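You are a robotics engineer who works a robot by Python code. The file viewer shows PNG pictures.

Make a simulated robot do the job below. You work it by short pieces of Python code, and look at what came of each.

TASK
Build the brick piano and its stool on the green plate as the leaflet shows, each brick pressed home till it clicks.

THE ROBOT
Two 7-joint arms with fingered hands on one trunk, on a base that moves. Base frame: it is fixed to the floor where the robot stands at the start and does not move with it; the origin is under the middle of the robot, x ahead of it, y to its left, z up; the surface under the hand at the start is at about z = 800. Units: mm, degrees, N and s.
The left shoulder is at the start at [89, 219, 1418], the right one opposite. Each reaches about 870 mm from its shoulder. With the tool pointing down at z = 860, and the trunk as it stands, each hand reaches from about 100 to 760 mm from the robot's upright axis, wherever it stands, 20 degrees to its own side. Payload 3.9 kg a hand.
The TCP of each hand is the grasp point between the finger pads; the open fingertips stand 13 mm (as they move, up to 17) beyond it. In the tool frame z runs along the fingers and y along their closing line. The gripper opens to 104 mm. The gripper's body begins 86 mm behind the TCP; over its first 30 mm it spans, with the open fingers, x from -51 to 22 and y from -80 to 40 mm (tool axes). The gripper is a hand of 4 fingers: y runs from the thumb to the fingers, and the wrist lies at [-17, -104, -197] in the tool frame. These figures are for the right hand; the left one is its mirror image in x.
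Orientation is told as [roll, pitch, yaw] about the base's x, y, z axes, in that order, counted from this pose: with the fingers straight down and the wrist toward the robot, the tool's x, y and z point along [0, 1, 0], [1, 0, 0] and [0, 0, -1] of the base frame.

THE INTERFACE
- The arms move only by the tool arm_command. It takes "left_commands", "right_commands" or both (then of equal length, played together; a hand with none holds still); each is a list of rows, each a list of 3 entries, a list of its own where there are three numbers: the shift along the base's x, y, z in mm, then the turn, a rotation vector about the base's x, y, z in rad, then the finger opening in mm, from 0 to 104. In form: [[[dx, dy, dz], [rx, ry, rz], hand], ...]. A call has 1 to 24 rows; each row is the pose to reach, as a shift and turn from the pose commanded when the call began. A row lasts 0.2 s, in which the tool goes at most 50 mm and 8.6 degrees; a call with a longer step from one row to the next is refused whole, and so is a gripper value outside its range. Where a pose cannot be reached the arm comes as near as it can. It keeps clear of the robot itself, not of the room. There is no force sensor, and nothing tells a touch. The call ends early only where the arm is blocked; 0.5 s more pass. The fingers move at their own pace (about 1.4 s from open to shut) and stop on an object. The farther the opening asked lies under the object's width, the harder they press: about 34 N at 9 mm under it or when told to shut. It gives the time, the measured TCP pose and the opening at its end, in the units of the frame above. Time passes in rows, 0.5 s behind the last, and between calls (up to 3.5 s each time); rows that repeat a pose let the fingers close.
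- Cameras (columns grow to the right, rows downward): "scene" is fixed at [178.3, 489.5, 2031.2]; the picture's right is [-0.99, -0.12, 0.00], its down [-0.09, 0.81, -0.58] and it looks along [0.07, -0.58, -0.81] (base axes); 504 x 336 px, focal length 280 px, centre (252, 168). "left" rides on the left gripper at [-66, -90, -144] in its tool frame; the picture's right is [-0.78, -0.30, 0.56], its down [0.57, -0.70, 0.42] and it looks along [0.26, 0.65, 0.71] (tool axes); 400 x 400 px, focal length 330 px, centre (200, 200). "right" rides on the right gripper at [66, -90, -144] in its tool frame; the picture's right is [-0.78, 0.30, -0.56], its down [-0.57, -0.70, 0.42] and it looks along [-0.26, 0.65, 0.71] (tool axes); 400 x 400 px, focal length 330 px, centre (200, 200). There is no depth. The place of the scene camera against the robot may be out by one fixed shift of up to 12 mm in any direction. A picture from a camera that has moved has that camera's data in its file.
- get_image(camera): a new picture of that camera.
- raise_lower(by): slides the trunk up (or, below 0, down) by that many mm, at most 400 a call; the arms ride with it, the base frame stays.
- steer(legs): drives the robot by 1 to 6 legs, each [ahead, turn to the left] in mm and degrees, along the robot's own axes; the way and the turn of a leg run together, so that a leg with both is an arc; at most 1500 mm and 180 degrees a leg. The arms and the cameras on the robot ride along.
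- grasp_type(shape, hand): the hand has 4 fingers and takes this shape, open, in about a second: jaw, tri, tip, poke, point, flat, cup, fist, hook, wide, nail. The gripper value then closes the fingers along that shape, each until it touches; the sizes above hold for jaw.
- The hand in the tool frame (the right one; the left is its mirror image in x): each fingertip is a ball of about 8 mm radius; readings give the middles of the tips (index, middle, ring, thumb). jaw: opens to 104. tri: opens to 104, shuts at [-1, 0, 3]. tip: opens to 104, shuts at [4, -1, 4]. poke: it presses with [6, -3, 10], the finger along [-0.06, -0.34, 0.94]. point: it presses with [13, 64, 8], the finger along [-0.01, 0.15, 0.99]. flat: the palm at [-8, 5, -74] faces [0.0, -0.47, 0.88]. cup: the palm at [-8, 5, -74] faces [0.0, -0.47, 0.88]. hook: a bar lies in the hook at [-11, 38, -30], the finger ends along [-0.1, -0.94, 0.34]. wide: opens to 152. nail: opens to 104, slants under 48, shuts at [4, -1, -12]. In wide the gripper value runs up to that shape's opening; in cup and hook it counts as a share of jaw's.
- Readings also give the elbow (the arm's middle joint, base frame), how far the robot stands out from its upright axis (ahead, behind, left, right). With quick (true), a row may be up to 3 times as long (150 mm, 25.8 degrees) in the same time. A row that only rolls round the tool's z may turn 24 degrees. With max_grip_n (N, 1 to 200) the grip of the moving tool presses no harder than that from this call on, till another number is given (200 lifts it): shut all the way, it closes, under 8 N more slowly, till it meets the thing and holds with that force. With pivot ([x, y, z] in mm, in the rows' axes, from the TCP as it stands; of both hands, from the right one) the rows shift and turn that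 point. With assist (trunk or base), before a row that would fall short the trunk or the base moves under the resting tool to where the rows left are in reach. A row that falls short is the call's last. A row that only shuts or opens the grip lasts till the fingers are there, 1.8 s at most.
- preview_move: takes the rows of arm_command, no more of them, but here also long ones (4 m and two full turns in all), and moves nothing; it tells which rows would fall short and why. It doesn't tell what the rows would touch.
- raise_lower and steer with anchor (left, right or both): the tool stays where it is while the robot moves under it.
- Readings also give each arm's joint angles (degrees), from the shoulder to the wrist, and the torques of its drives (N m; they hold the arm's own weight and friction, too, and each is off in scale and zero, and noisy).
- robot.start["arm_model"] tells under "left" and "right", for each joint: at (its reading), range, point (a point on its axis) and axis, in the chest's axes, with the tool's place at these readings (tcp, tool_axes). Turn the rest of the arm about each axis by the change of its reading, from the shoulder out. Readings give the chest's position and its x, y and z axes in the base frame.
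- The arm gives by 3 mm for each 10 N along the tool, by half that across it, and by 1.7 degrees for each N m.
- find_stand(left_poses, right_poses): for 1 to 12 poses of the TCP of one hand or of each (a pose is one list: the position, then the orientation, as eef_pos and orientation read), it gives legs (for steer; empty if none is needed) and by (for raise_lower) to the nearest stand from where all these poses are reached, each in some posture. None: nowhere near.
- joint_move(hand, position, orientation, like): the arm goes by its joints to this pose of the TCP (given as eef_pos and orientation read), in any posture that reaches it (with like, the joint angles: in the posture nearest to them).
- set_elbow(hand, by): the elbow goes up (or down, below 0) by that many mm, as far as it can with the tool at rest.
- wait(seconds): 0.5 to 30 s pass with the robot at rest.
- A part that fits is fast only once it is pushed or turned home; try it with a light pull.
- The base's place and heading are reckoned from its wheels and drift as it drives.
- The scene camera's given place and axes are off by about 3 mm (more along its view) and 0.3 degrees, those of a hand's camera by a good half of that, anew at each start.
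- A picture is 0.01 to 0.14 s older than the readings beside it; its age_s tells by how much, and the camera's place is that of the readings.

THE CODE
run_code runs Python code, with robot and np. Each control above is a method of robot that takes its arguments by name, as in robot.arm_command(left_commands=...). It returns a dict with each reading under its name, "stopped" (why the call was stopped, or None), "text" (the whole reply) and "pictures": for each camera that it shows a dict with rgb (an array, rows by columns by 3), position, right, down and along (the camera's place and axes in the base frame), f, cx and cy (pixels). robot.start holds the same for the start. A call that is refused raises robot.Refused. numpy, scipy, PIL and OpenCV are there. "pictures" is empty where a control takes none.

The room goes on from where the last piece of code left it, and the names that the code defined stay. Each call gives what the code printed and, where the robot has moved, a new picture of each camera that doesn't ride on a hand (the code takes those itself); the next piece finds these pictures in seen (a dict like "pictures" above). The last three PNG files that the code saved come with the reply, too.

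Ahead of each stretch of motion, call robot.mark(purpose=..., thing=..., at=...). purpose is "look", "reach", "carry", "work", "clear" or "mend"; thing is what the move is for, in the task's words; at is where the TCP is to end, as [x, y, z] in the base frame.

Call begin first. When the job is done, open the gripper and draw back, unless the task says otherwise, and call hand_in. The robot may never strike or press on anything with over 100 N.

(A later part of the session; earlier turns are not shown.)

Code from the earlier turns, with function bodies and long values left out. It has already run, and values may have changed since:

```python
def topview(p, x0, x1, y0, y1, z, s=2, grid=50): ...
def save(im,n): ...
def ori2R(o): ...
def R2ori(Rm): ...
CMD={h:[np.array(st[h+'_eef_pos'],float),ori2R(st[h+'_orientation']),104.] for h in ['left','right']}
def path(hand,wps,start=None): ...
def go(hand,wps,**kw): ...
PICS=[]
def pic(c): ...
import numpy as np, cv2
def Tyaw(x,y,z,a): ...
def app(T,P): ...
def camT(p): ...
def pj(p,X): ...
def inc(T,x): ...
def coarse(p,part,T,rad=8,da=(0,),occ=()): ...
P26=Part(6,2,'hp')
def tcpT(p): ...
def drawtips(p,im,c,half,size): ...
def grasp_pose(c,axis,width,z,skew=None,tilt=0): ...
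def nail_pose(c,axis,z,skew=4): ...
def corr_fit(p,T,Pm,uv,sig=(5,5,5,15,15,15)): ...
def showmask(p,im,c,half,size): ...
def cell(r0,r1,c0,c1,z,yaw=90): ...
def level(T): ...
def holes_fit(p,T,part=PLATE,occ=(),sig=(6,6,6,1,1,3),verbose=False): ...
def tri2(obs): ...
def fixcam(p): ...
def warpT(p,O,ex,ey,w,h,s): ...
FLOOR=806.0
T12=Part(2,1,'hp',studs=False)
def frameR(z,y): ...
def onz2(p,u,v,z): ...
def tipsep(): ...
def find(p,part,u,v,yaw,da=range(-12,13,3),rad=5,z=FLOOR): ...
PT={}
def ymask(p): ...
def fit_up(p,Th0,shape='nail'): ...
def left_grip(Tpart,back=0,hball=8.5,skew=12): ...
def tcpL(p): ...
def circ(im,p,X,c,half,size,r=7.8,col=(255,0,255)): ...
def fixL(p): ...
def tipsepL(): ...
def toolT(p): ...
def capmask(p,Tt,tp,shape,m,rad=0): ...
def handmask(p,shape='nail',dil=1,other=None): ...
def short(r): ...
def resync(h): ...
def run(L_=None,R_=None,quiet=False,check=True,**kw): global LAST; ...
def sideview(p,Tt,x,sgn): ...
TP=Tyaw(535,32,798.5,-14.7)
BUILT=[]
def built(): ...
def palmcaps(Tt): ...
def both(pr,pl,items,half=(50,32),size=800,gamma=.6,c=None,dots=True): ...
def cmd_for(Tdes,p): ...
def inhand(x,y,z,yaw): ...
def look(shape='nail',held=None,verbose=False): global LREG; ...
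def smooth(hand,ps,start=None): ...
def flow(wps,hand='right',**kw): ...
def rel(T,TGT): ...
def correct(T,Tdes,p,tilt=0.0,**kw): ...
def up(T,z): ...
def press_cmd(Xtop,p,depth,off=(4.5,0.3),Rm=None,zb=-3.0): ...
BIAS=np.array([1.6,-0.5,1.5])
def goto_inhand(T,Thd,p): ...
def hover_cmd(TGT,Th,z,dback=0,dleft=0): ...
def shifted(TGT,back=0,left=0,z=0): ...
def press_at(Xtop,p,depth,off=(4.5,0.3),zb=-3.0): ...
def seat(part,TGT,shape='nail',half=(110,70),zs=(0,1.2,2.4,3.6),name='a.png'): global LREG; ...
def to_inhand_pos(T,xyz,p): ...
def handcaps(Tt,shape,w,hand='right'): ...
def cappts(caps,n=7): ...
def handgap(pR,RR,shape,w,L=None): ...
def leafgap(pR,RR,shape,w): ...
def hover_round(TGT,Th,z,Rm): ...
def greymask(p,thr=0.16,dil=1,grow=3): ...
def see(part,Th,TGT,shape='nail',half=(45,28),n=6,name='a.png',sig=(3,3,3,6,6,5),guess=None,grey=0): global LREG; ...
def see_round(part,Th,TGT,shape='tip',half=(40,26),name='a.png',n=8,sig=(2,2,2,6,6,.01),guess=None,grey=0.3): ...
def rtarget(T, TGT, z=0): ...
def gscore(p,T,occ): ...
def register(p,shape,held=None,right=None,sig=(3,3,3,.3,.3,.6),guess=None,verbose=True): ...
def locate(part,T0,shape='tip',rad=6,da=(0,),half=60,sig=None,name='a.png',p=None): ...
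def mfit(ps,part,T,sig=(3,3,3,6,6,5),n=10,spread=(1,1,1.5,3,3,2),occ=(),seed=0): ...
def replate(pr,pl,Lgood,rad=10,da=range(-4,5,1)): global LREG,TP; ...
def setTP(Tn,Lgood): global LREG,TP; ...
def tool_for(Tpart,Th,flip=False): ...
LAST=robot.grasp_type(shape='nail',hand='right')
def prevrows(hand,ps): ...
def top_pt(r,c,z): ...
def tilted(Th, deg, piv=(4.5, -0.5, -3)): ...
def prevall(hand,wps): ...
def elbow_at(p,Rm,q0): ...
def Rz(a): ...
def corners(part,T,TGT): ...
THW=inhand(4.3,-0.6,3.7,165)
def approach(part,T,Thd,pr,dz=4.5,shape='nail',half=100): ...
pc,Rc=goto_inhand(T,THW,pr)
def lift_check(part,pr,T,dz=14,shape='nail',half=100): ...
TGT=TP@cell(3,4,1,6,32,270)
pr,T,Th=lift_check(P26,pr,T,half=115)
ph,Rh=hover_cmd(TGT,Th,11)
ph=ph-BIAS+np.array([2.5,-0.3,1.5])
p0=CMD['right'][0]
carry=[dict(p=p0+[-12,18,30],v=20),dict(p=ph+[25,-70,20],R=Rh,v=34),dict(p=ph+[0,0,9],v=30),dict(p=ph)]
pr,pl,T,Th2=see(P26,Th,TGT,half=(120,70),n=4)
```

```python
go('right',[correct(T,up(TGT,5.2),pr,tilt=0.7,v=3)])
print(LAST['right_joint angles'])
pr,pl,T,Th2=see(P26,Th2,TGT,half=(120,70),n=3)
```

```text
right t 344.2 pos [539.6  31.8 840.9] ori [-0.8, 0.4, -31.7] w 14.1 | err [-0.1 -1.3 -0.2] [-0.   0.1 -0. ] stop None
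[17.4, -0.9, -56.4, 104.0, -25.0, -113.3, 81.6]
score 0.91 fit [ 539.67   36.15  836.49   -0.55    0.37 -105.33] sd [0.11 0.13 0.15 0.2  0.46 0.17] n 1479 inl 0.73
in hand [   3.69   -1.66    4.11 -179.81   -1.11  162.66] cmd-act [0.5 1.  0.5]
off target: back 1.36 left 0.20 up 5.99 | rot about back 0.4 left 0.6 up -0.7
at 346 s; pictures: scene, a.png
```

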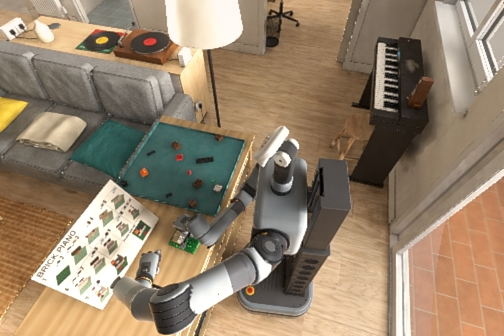

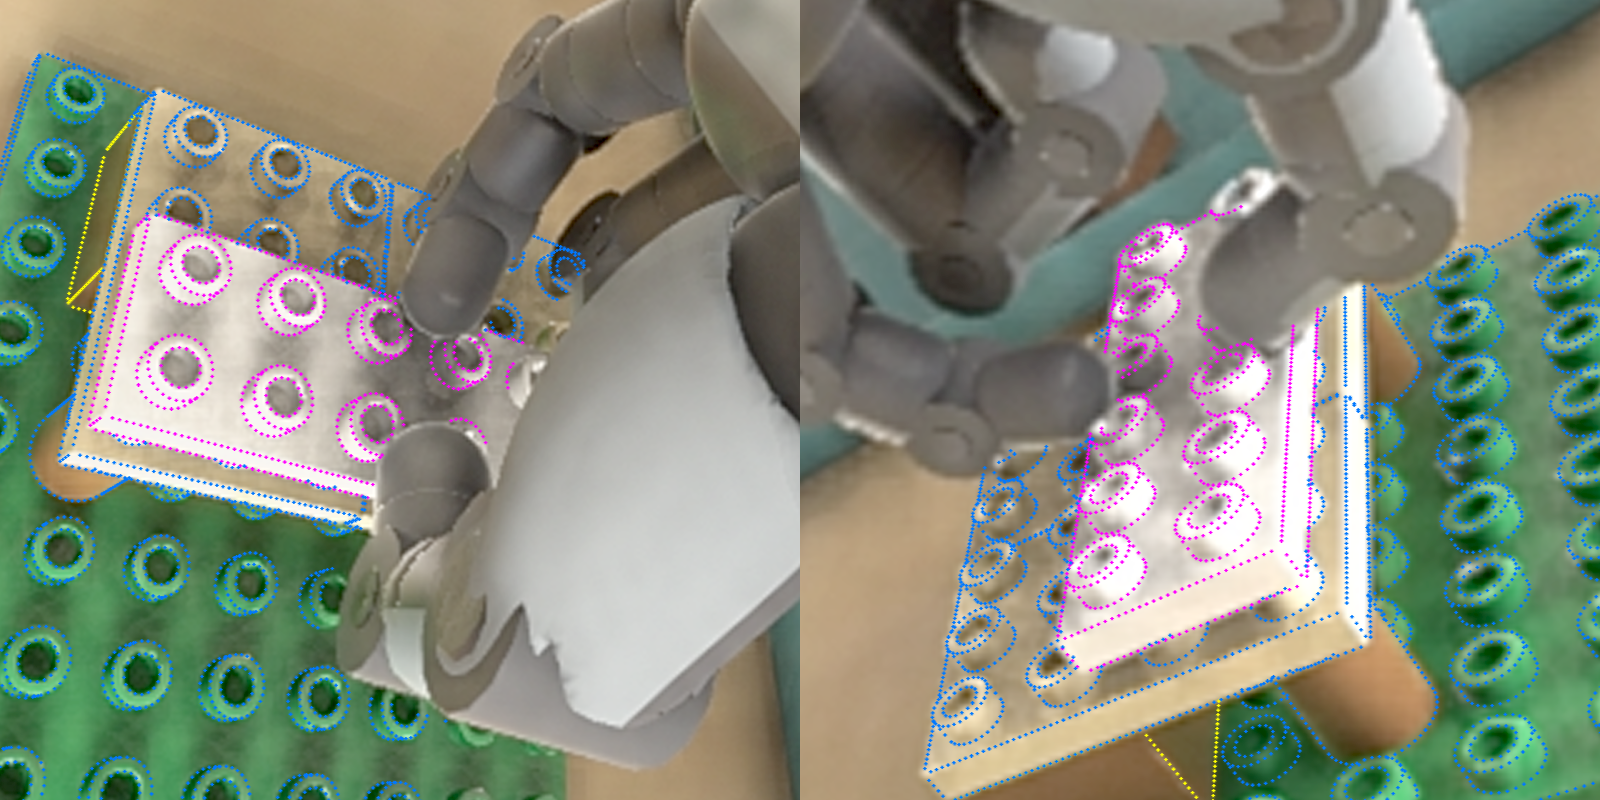

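```python
go('right',[correct(T,up(TGT,4.6),pr,tilt=0.5)])
pr,pl,T,Th2=see(P26,Th2,TGT,half=(120,70),n=3)
```

```text
right t 349.0 pos [537.   32.5 838.7] ori [-1.2, 0.2, -30.9] w 14.1 | err [-1.3 -0.8 -1.1] [-0.2  0.4  0.1] stop None
score 0.92 fit [ 538.08   36.59  834.74   -0.75   -0.04 -104.53] sd [0.11 0.13 0.15 0.2  0.46 0.17] n 1480 inl 0.73
in hand [  3.8   -1.96   3.63 179.79  -1.25 162.7 ] cmd-act [0.5 0.9 1.3]
off target: back -0.29 left 0.23 up 4.24 | rot about back -0.0 left 0.8 up 0.1
at 351 s; pictures: scene, a.png
```

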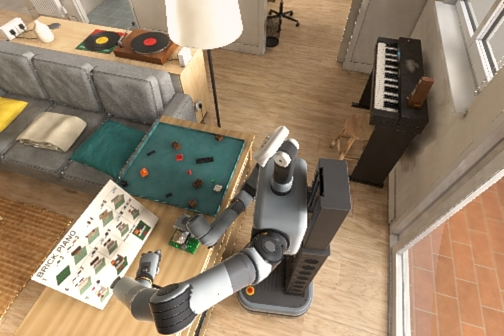

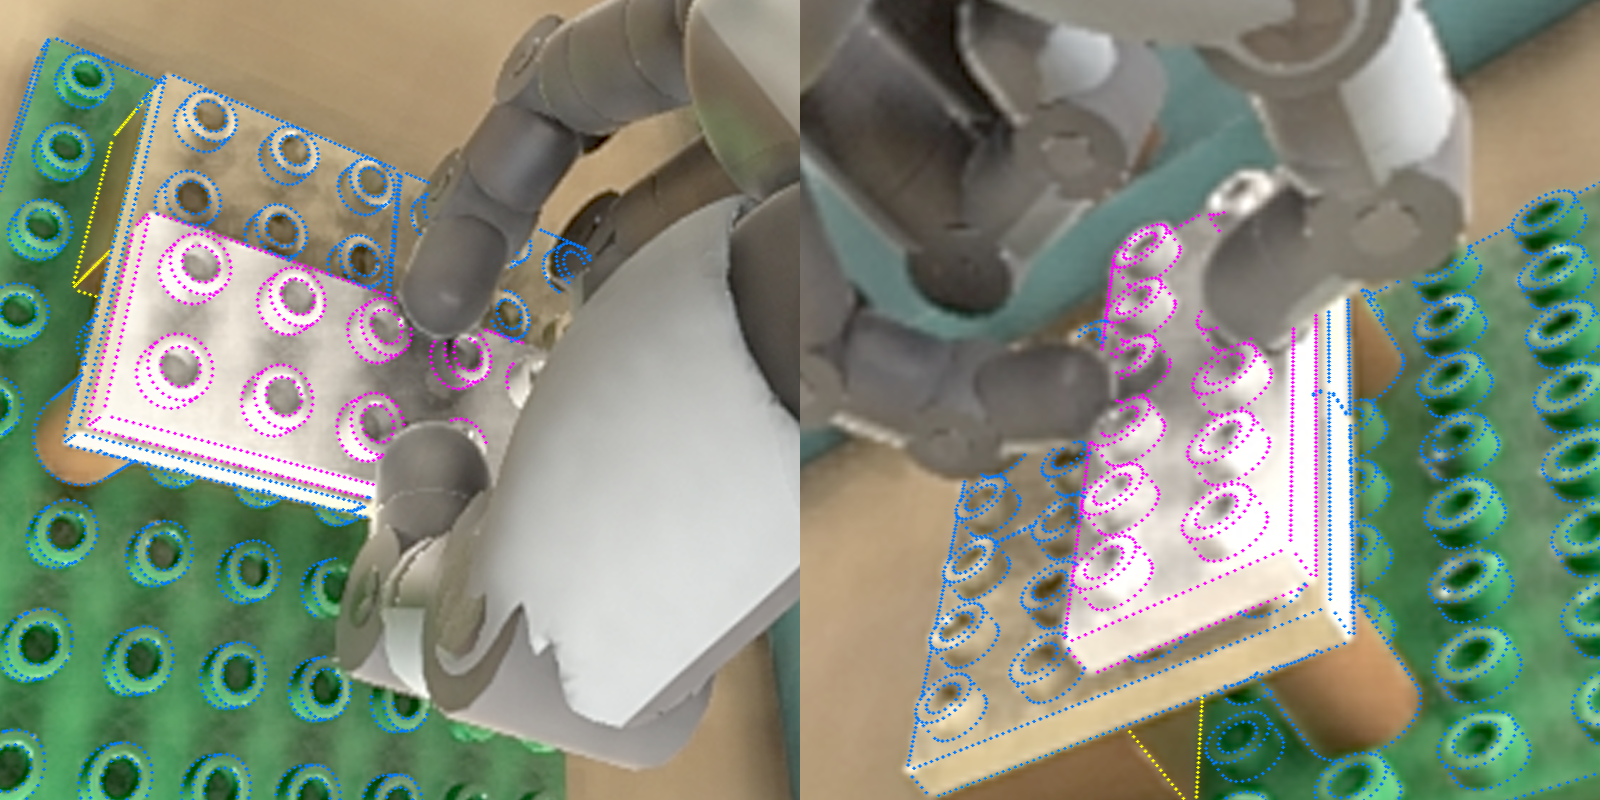

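```python
wp=correct(T,up(TGT,3.6),pr,tilt=0.0)
go('right',[dict(p=wp['p']+[0,0,-2],R=wp['R'],n=2)])
pr,pl,T,Th2=see(P26,Th2,TGT,half=(120,70),n=3)
```

```text
right t 353.7 pos [538.4  33.5 838.4] ori [-1.1, 0.1, -30.9] w 14.3 | err [-0.1  0.5  1.3] [-0.2  0.3  0.1] stop None
score 0.91 fit [ 538.45   36.2   833.96   -0.17   -0.17 -104.4 ] sd [0.11 0.12 0.15 0.2  0.48 0.17] n 1496 inl 0.78
in hand [   3.77   -1.89    3.42 -179.74   -0.98  162.61] cmd-act [ 0.4  1.  -0.3]
off target: back 0.17 left -0.06 up 3.46 | rot about back -0.2 left 0.2 up 0.2
at 356 s; pictures: scene, a.png
```

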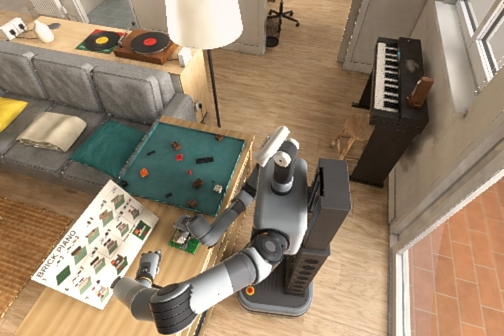

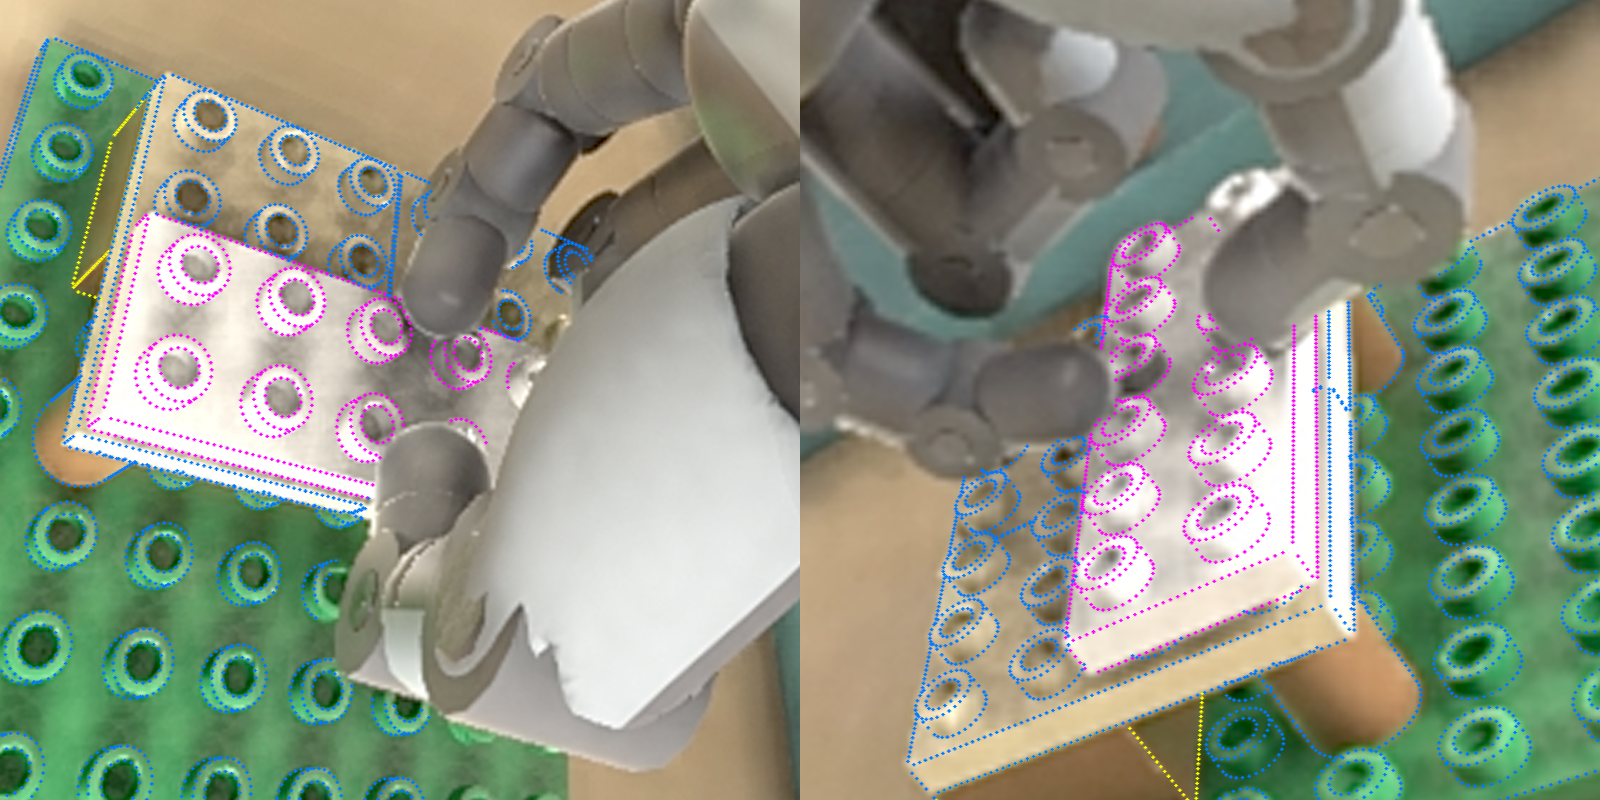

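```python
p0=CMD['right'][0].copy(); Rm=ori2R([0,0,-22])
Xtop=top_pt(3.5,3.5,38.4+4.1); pc=press_cmd(Xtop,pr,17,Rm=Rm,off=(4.5,-0.8))-BIAS+[0.6,0.8,1]
robot.mark(purpose='clear',thing='white 2x6 plate',at=list(p0+[0,0,13]))
go('right',[dict(w=23),dict(p=p0+[0,0,13],v=6.5,R=CMD['right'][1])])
robot.mark(purpose='work',thing='white 2x6 plate',at=list(pc))
go('right',[dict(p=[pc[0],pc[1],p0[2]+14],R=Rm,w=0,wnow=True),dict(w=0)],max_grip_n=15)
pr,pl,T=seat(P26,TGT,half=(120,70),zs=(3.4,))
print(tipsep())
```

```text
right t 357.6 pos [539.3  32.7 851.2] ori [-1.2, 0.2, -30.9] w 25.1 | err [ 0.8 -0.3  1.1] [-0.2  0.4  0.1] stop None
right t 358.8 pos [539.2  32.9 850.2] ori [-0.4, 0.3, -21.9] w 2.0 | err [ 1.2  0.3 -0.9] [-0.3  0.4  0.1] stop None
score 0.96 tool [ 537.5    32.57  849.64 -179.76    0.71   67.11] cmd-act [0.5 0.1 1.5]
off target: back 0.09 left -0.03 up 3.62 | rot about back -0.3 left 0.8 up 0.2
(array([  7.8,   4.7, -10.8]), array([ -0.2, -14. , -13.7]), np.float64(20.5), array([-10.9,  -4. , -46.1]))
at 359 s; pictures: scene, a.png
```

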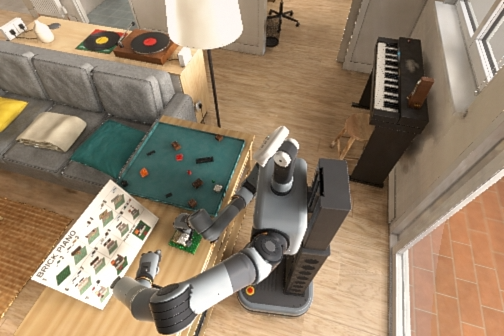

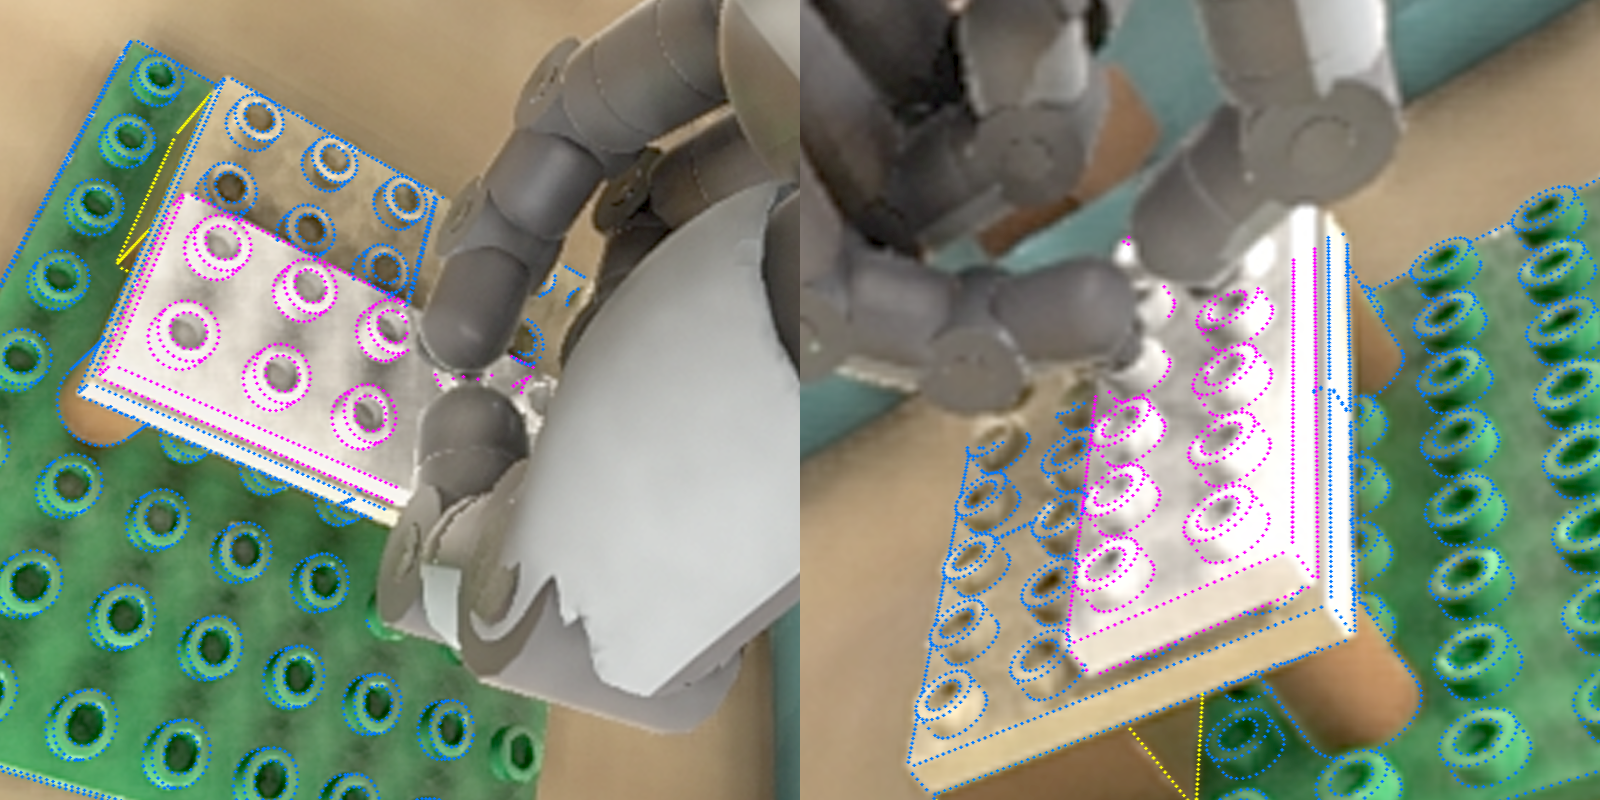

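```python
pc=press_at(Xtop,pr,20,off=(4.3,-1.0))
go('right',[dict(w=0),dict(p=pc+[0,0,24]),dict(p=pc,v=5)])
pr,pl,T=seat(P26,TGT,half=(120,70))
print(tipsep(),corners(P26,T,TGT),LAST['right_joint angles'])
```

```text
right t 362.7 pos [538.4  32.2 835.7] ori [1.0, -0.7, -22.2] w 0.0 | err [ 0.4  0.2 16.2] [ 0.7 -1.  -0.2] stop None
score 0.82 tool [538.41  30.95 834.39 179.39  -0.87  66.85] cmd-act [ -0.4   1.  -14.9]
off target: back 0.14 left -0.09 up 0.00 | rot about back -0.3 left -0.1 up 0.0
(array([  7.1,   1.4, -15.4]), array([ -0.9,  -5.9, -15.4]), np.float64(10.8), array([-10.7,  -2.4, -56.2])) [([16.0, -48.0], 0.31), ([-16.0, -48.0], 0.25), ([16.0, 48.0], -0.25), ([-16.0, 48.0], -0.31)] [15.8, 4.3, -57.9, 108.3, -22.8, -106.0, 77.0]
at 363 s; pictures: scene, a.png
```

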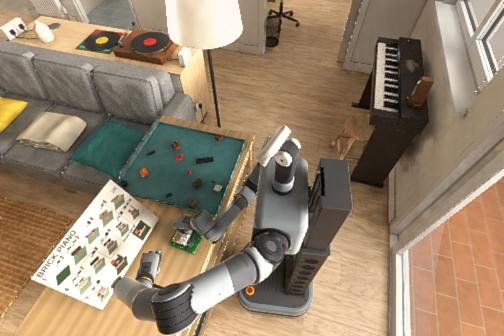

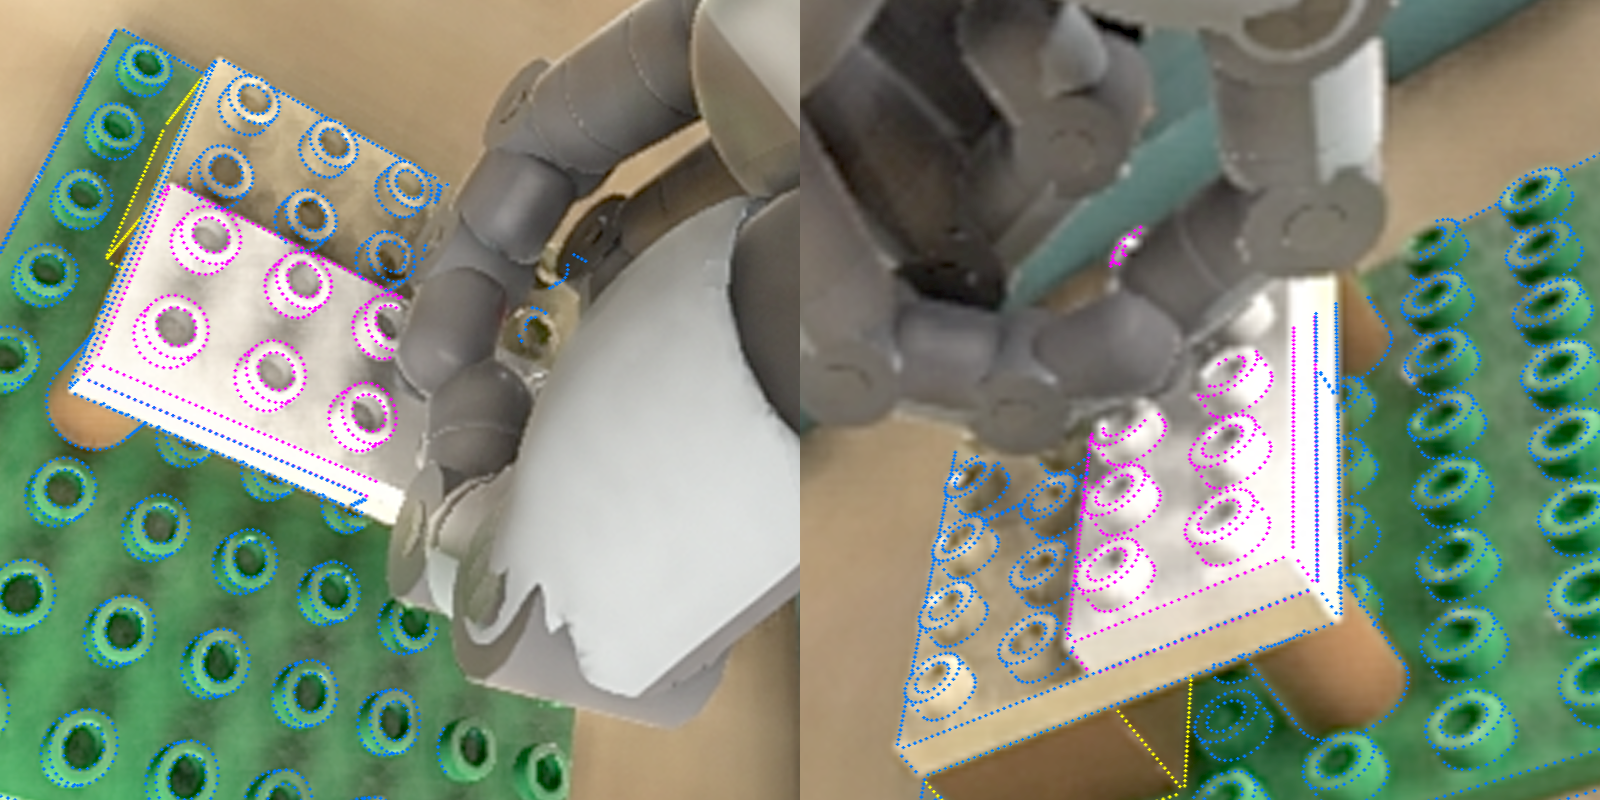

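```python
BUILT.append((P26,cell(3,4,1,6,32,90)))
def views(X,margin=25):
    out=[]
    for q in PICS:
        if q['cam']!='right': continue
        if 'T' not in q: fixcam(q)
        u=pj(q,X); d=(X-camT(q)[:3,3])@camT(q)[:3,2]
        if d>0 and (u>margin).all() and (u<400-margin).all() and not (u[0]>185 and u[1]>125): out.append((round(float(np.linalg.norm(X-camT(q)[:3,3]))),q['id'],u.round().tolist(),camT(q)[:3,3].round().tolist()))
    return sorted(out)
v12=views(np.array([683,-162,810.])); print(v12[:12]); v13=views(np.array([863,-414,810.])); print(v13[:8])
ims=[topview(PICS[i],600,790,-240,-80,FLOOR+3,4) for _,i,_,_ in v12[:2]]
save(np.hstack(ims),'a.png')
```

```text
[(258, 22, [171.0, 104.0], [484.0, -117.0, 967.0]), (259, 23, [170.0, 104.0], [482.0, -118.0, 968.0]), (274, 24, [160.0, 120.0], [481.0, -116.0, 990.0]), (274, 25, [160.0, 120.0], [481.0, -116.0, 990.0]), (274, 27, [160.0, 120.0], [481.0, -116.0, 990.0]), (290, 21, [160.0, 135.0], [472.0, -132.0, 1007.0]), (319, 32, [119.0, 137.0], [468.0, -137.0, 1044.0]), (464, 11, [226.0, 35.0], [417.0, -492.0, 997.0]), (486, 6, [247.0, 79.0], [420.0, -509.0, 1026.0]), (498, 141, [286.0, 26.0], [315.0, -462.0, 958.0]), (499, 140, [284.0, 28.0], [315.0, -463.0, 961.0]), (503, 142, [280.0, 35.0], [312.0, -461.0, 971.0])]
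[(257, 124, [184.0, 197.0], [691.0, -401.0, 1000.0]), (507, 22, [355.0, 122.0], [484.0, -117.0, 967.0]), (508, 23, [354.0, 123.0], [482.0, -118.0, 968.0]), (682, 177, [358.0, 87.0], [503.0, 136.0, 993.0]), (683, 179, [360.0, 91.0], [501.0, 138.0, 987.0]), (684, 183, [362.0, 95.0], [498.0, 138.0, 983.0]), (685, 181, [362.0, 95.0], [498.0, 139.0, 984.0])]
at 363 s; pictures: a.png
```

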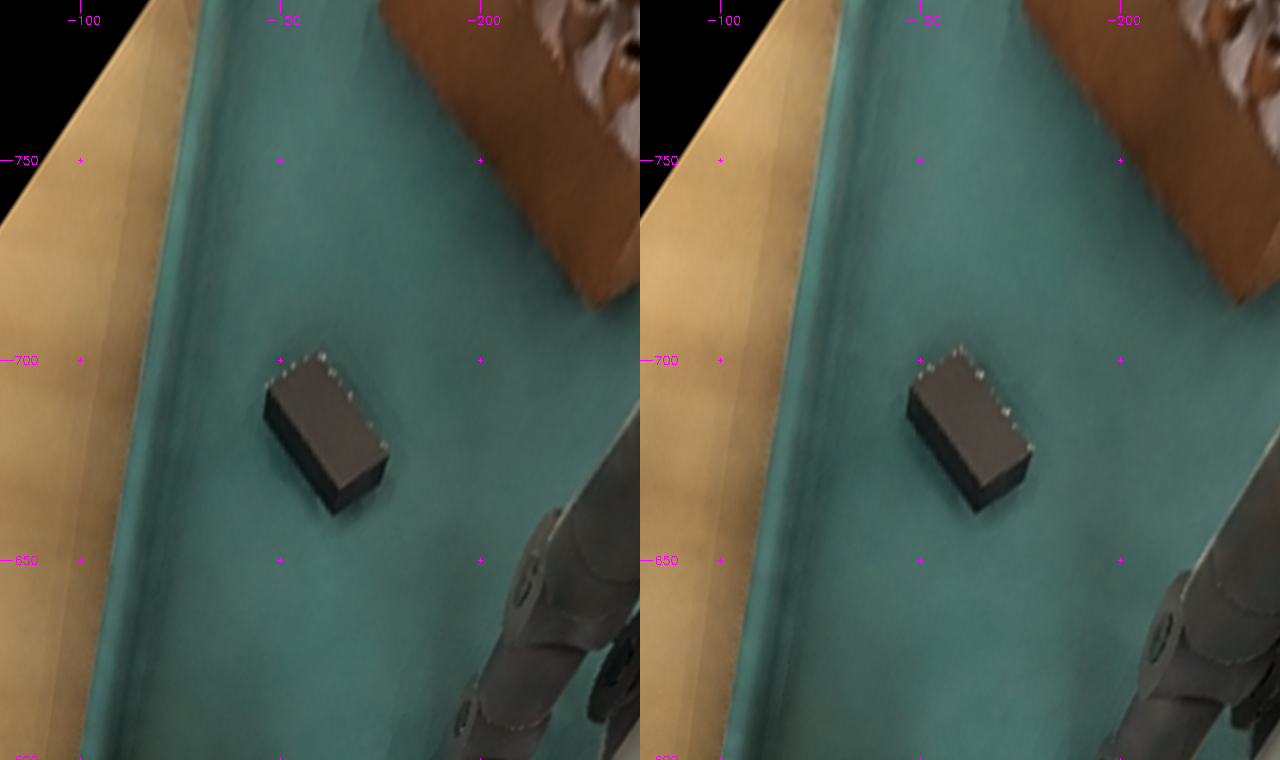

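```python
def ray(p,uv):
    T=camT(p); d=T[:3,:3]@np.array([(uv[0]-200)/330,(uv[1]-200)/330,1.]); return T[:3,3],d/np.linalg.norm(d)
def tri(rs):
    A=sum(np.eye(3)-np.outer(d,d) for o,d in rs); b=sum((np.eye(3)-np.outer(d,d))@o for o,d in rs); X=np.linalg.solve(A,b)
    return X,[round(float(np.linalg.norm(np.cross(X-o,d))),2) for o,d in rs]
rs_=[q for q in PICS if q['cam']=='right']; qr=rs_[-3]; ql=PICS[qr['id']+1]; print(qr['id'],ql['cam'],qr['tips'][[0,3]])
def crop(p,c,h,size=800):
    M=np.array([[size/(2*h),0,-(c[0]-h)*size/(2*h)+size/(4*h)-.5],[0,size/(2*h),-(c[1]-h)*size/(2*h)+size/(4*h)-.5]])
    im=cv2.warpAffine(p['rgb'],M,(size,size),flags=cv2.INTER_CUBIC)
    for u in range(int(np.ceil((c[0]-h)/10)*10),int(c[0]+h),10): x=int((u-c[0]+h)*size/(2*h)); cv2.line(im,(x,0),(x,8),(255,0,255),1); (u%20==0) and cv2.putText(im,str(u),(x-14,22),0,.4,(255,0,255),1)
    for v in range(int(np.ceil((c[1]-h)/10)*10),int(c[1]+h),10): y=int((v-c[1]+h)*size/(2*h)); cv2.line(im,(0,y),(8,y),(255,0,255),1); (v%20==0) and cv2.putText(im,str(v),(10,y+4),0,.4,(255,0,255),1)
    return im
Xc=app(tcpT(qr),[4,-5,-20]); cr=pj(qr,Xc).round(); cl=pj(ql,Xc).round(); print(cr,cl)
save(np.hstack([crop(qr,cr,100),crop(ql,cl,100)]),'a.png')
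qq=[q for q in rs_ if abs(tcpT(q)[0,3]-750)<12 and abs(tcpT(q)[1,3]+318)<10]; print([q['id'] for q in qq])
save(np.hstack([topview(qq[0],640,900,-240,-80,FLOOR,3),topview(PICS[22],640,900,-240,-80,FLOOR,3),topview(PICS[32],640,900,-240,-80,FLOOR,3)]),'b.png'); print(camT(qq[0])[:3,3])
```

```text
183 left [[  7.9  12.6 -12.5]
 [ -0.1 -17.4 -13.6]]
[205. 261.] [306. 106.]
[173, 174, 175, 176]
[ 648.70244211 -330.38399515  984.09995631]
at 363 s; pictures: a.png, b.png
```

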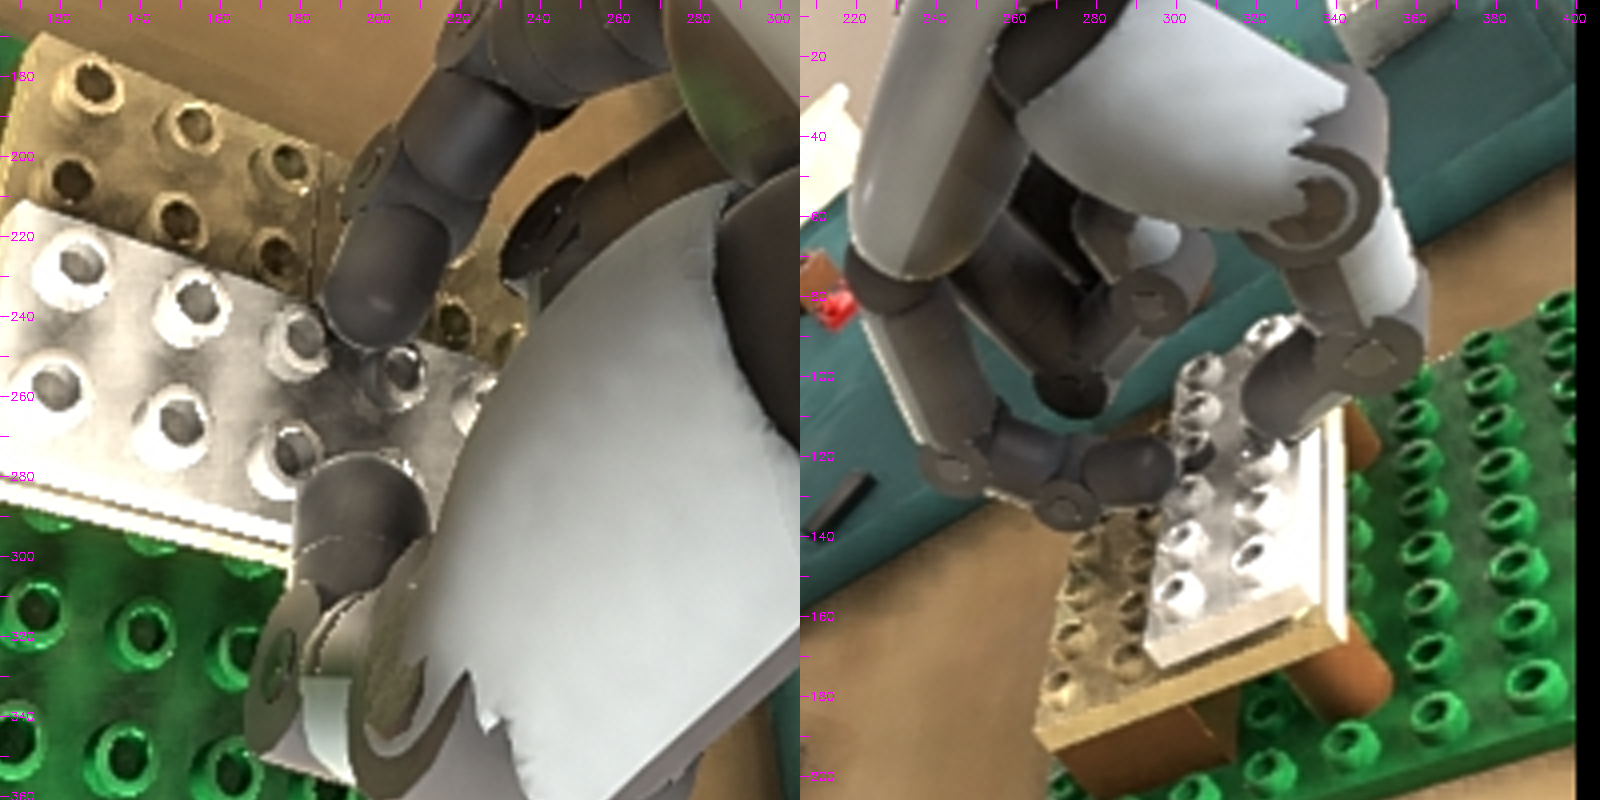

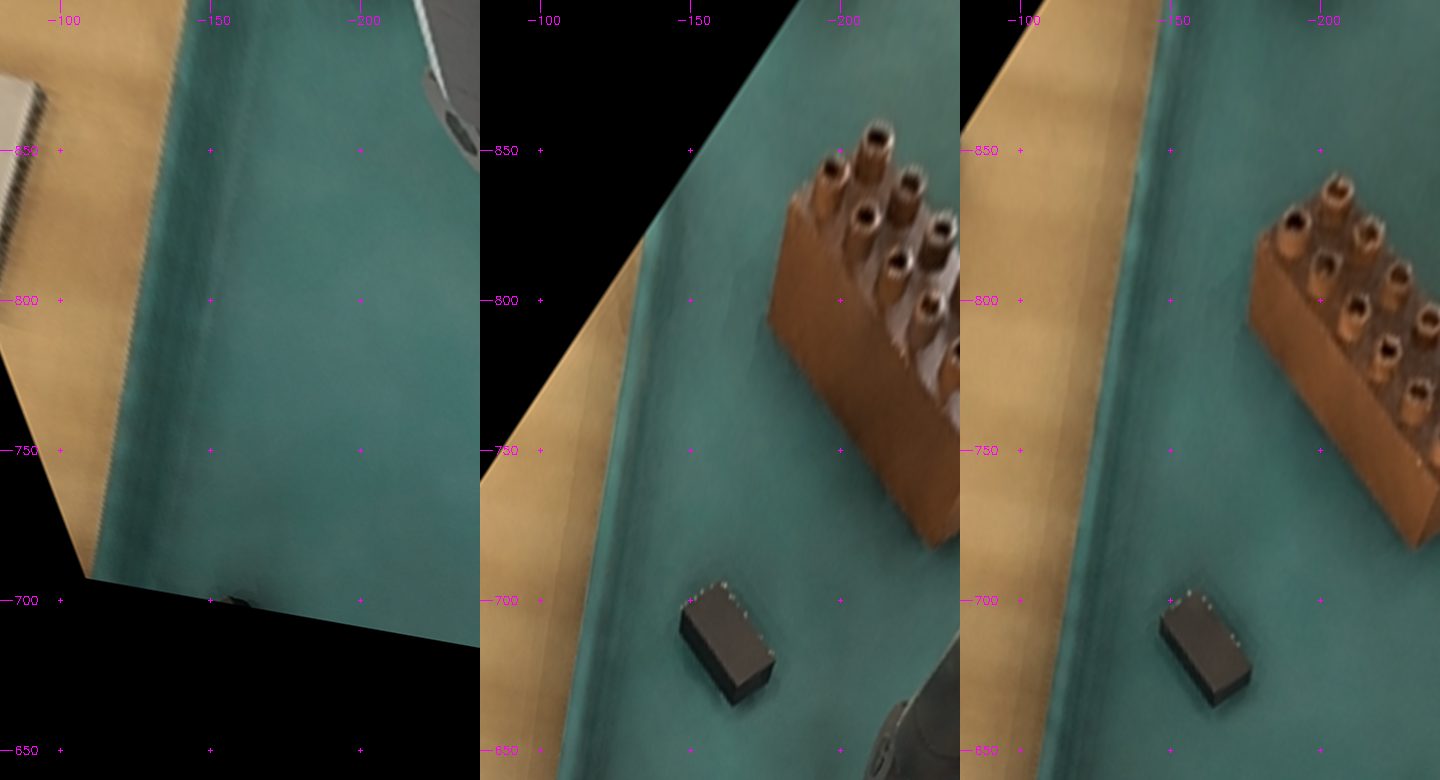

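```python
Ti=np.linalg.inv(tcpT(qr))
for nm,a,b in (('thumb wheel',(175,328),(348.5,94.5)),('index w1',(197,203),(273,132.5)),('index w2',(220,168),(243,123)),('thumb w2',(203,330),(332,57))):
    X,e=tri([ray(qr,a),ray(ql,b)]); print(nm,app(Ti,X).round(1),e)
# rim: planes through the silhouette lines
def plane(p,A,B):
    o=camT(p)[:3,3]; n=np.cross(np.array(A)-o,np.array(B)-o); return n/np.linalg.norm(n),o
n1,o1=plane(qq[0],(750,-118.5,FLOOR),(850,-134,FLOOR)); n2,o2=plane(PICS[22],(700,-115.5,FLOOR),(800,-131,FLOOR))
for dy in (0,2):
    A=np.array([n1,n2,[1,0,0]]); print(np.linalg.solve(A,[n1@o1,n2@(o2-[0,dy,0]),720]).round(1))
```

```text
thumb wheel [  6.2 -40.3 -18.9] [0.15, 0.15]
index w1 [ 17.7  26.8 -15. ] [0.34, 0.34]
index w2 [ 21.1  41.2 -35.3] [1.63, 1.63]
thumb w2 [ 13.  -48.9 -53.4] [0.87, 0.87]
[ 720.  -119.6  810.5]
[ 720.  -122.   812.4]
at 363 s; pictures: none, as the robot has not moved
```

```python
THE=inhand(4.4,-0.8,-2.6,78)
opts=[tool_for(PT['t12'][1],THE,fl) for fl in (0,1)]; print([(p.round(1),R2ori(R_).round(1)) for p,R_ in opts])
fl=int(np.argmin([abs(R2ori(R_)[2]-24) for p,R_ in opts])); pg,Rg=opts[fl]
if fl: PT['t12']=(T12,PT['t12'][1]@Tyaw(0,0,0,180))
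p0=CMD['right'][0].copy()
wps=[dict(p=p0+[0,0,26],v=26),dict(p=p0+[12,-18,52],w=20),dict(p=pg+[-25,22,58],R=Rg,w=41),dict(p=pg+[0,0,28]+BIAS,v=30)]
print(min(leafgap(p,R_,'nail',41) for p,R_,w in path('right',wps)))
robot.mark(purpose='reach',thing='black 1x2 tile',at=list(pg))
flow(wps)
pr,T=locate(T12,PT['t12'][1],shape='nail',da=range(-6,7,2),half=70)
```

```text
[(array([ 685.5, -165.7,  803.4]), array([-0. ,  0. , 23.2])), (array([ 680.6, -158.3,  803.4]), array([   0. ,   -0. , -156.8]))]
44.9
right t 365.5 pos [ 687.3 -165.4  834.9] ori [-0.2, 0.1, 23.1] w 41.6 | err [0.2 0.8 2. ] [-0.2  0.  -0.1] stop None
fit [ 683.24 -163.76  805.71   -0.      0.     34.87] sd [0.68 0.23 1.18 0.01 0.01 0.8 ] n 141 inl 0.84
score 0.55 in hand [   4.45   -2.19   26.69 -179.93    0.15   78.15] (array([ 10.5,  27.6, -11.9]), array([ -0.7, -29. , -13.3]), np.float64(57.7), array([-10.6,  -2.6, -46.5]))
at 366 s; pictures: scene, a.png
```

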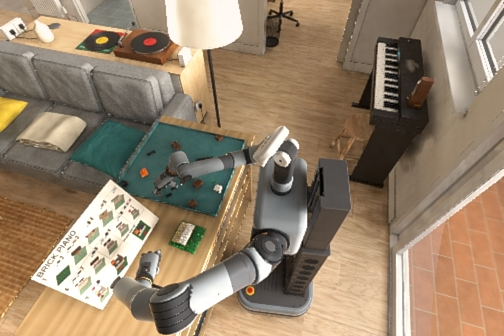

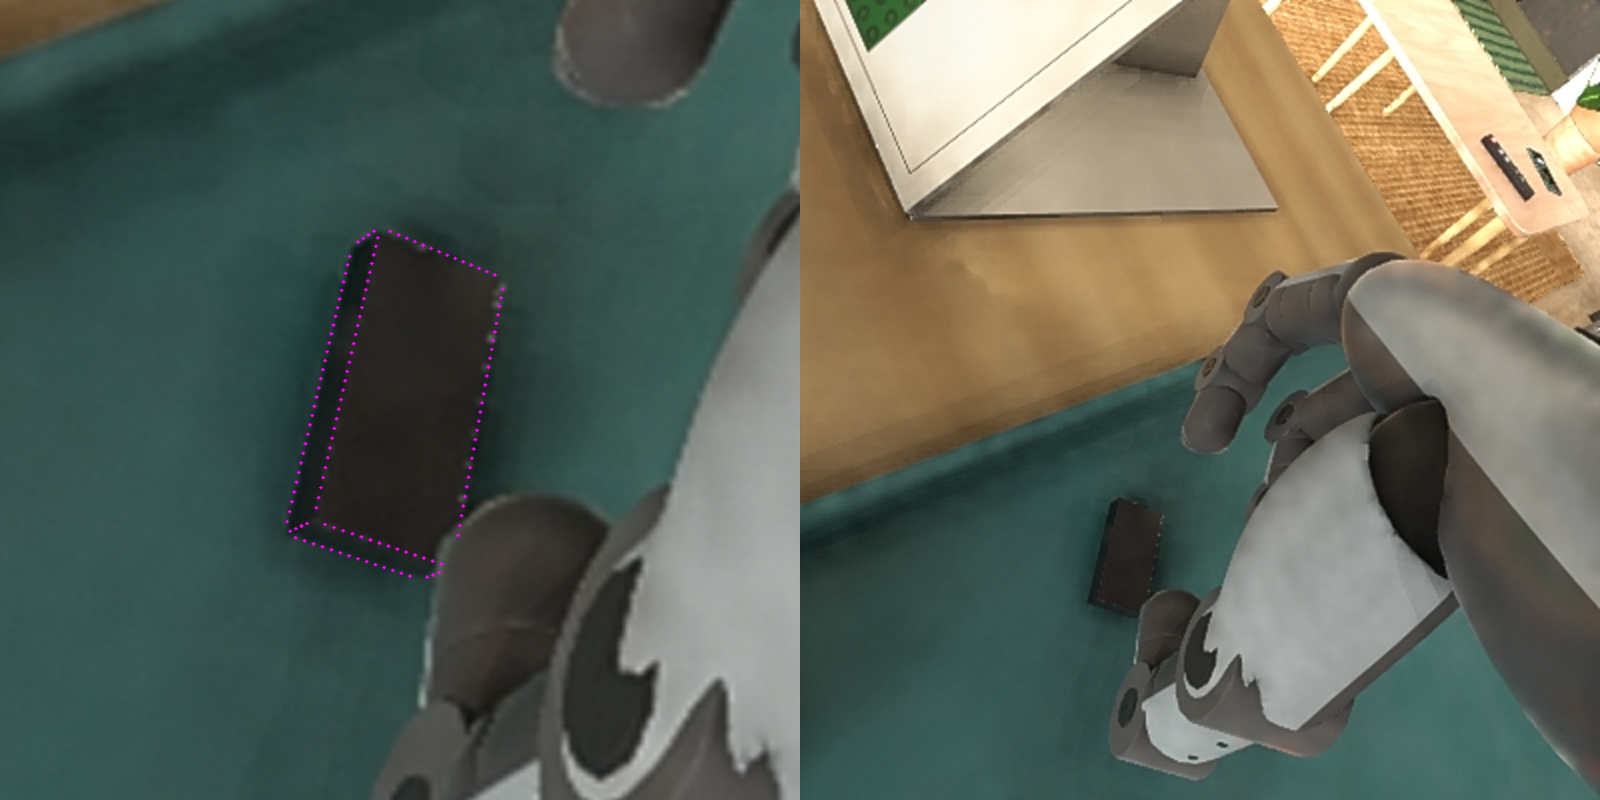

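```python
pc,Rc=goto_inhand(T,THE,pr)
go('right',[dict(p=pc+[0,0,13],R=Rc,w=35),dict(p=pc+[0,0,4])])
pr,T=locate(T12,T,shape='nail',rad=3,da=(-1,0,1),half=70)
```

```text
right t 368.6 pos [ 686.  -167.3  808.6] ori [-0.3, 0.1, 23.1] w 34.3 | err [ 0.2 -0.5  1. ] [-0.5  0.1  0. ] stop None
fit [ 682.68 -163.28  805.42   -0.      0.     35.21] sd [0.8  0.22 1.1  0.01 0.01 0.87] n 116 inl 0.85
score 0.55 in hand [   5.1    -1.33    0.6  -179.87    0.2    77.78] (array([  9. ,  23.1, -12.1]), array([  0.6, -24.8, -13.3]), np.float64(48.6), array([-10.6,  -2.6, -46.5]))
at 369 s; pictures: scene, a.png
```

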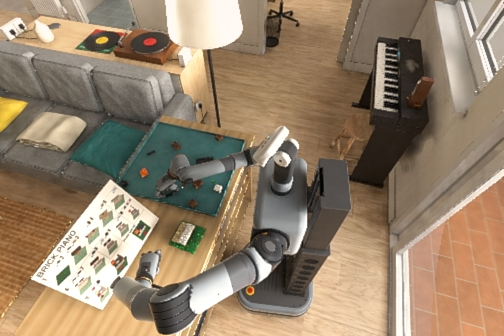

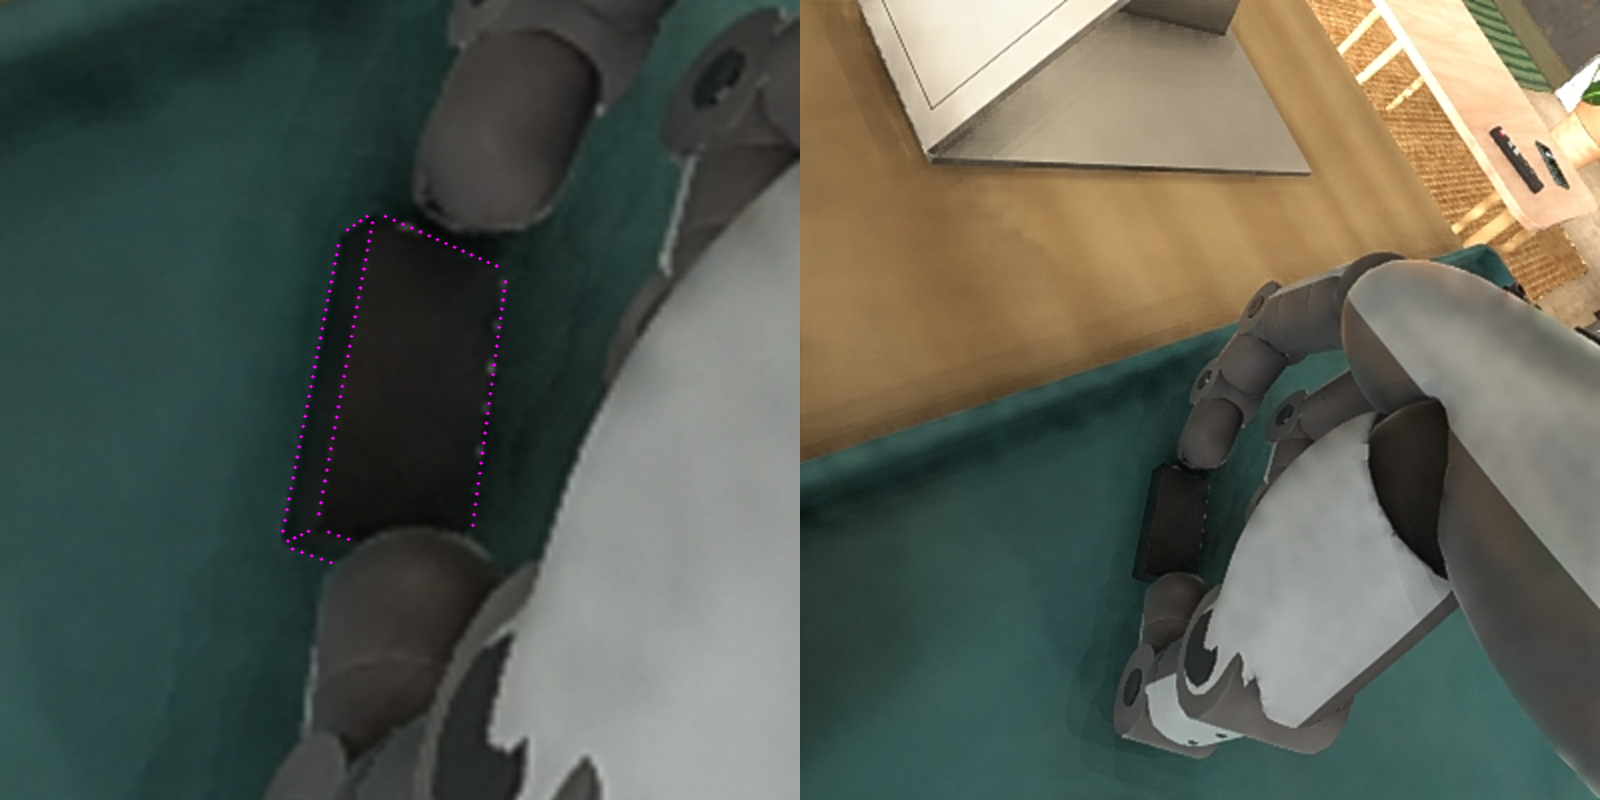

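```python
pc,Rc=goto_inhand(T,THE,pr)
go('right',[dict(p=pc+[0,0,-0.2],n=2),dict(w=0),dict(n=3)],max_grip_n=8)
pr,T=locate(T12,T,shape='nail',rad=3,da=(-4,-2,0,2,4),half=70,sig=(3,3,1.0,2,2,4))
```

```text
right t 372.6 pos [ 685.6 -167.5  805.3] ori [-0.3, 0.1, 23.1] w 26.3 | err [ 0.6 -1.1  1.1] [-0.5  0.1  0. ] stop None
fit [ 684.13 -161.99  805.46    0.04    0.18   35.56] sd [0.8  0.3  0.9  1.6  1.69 1.13] n 99 inl 0.87
score 0.52 in hand [   3.66   -0.61   -0.49 -179.82   -0.     77.56] (array([  8.2,  19.8, -12.4]), array([  0.1, -21.3, -13.3]), np.float64(41.9), array([-10.6,  -3.5, -52.1]))
at 373 s; pictures: scene, a.png
```

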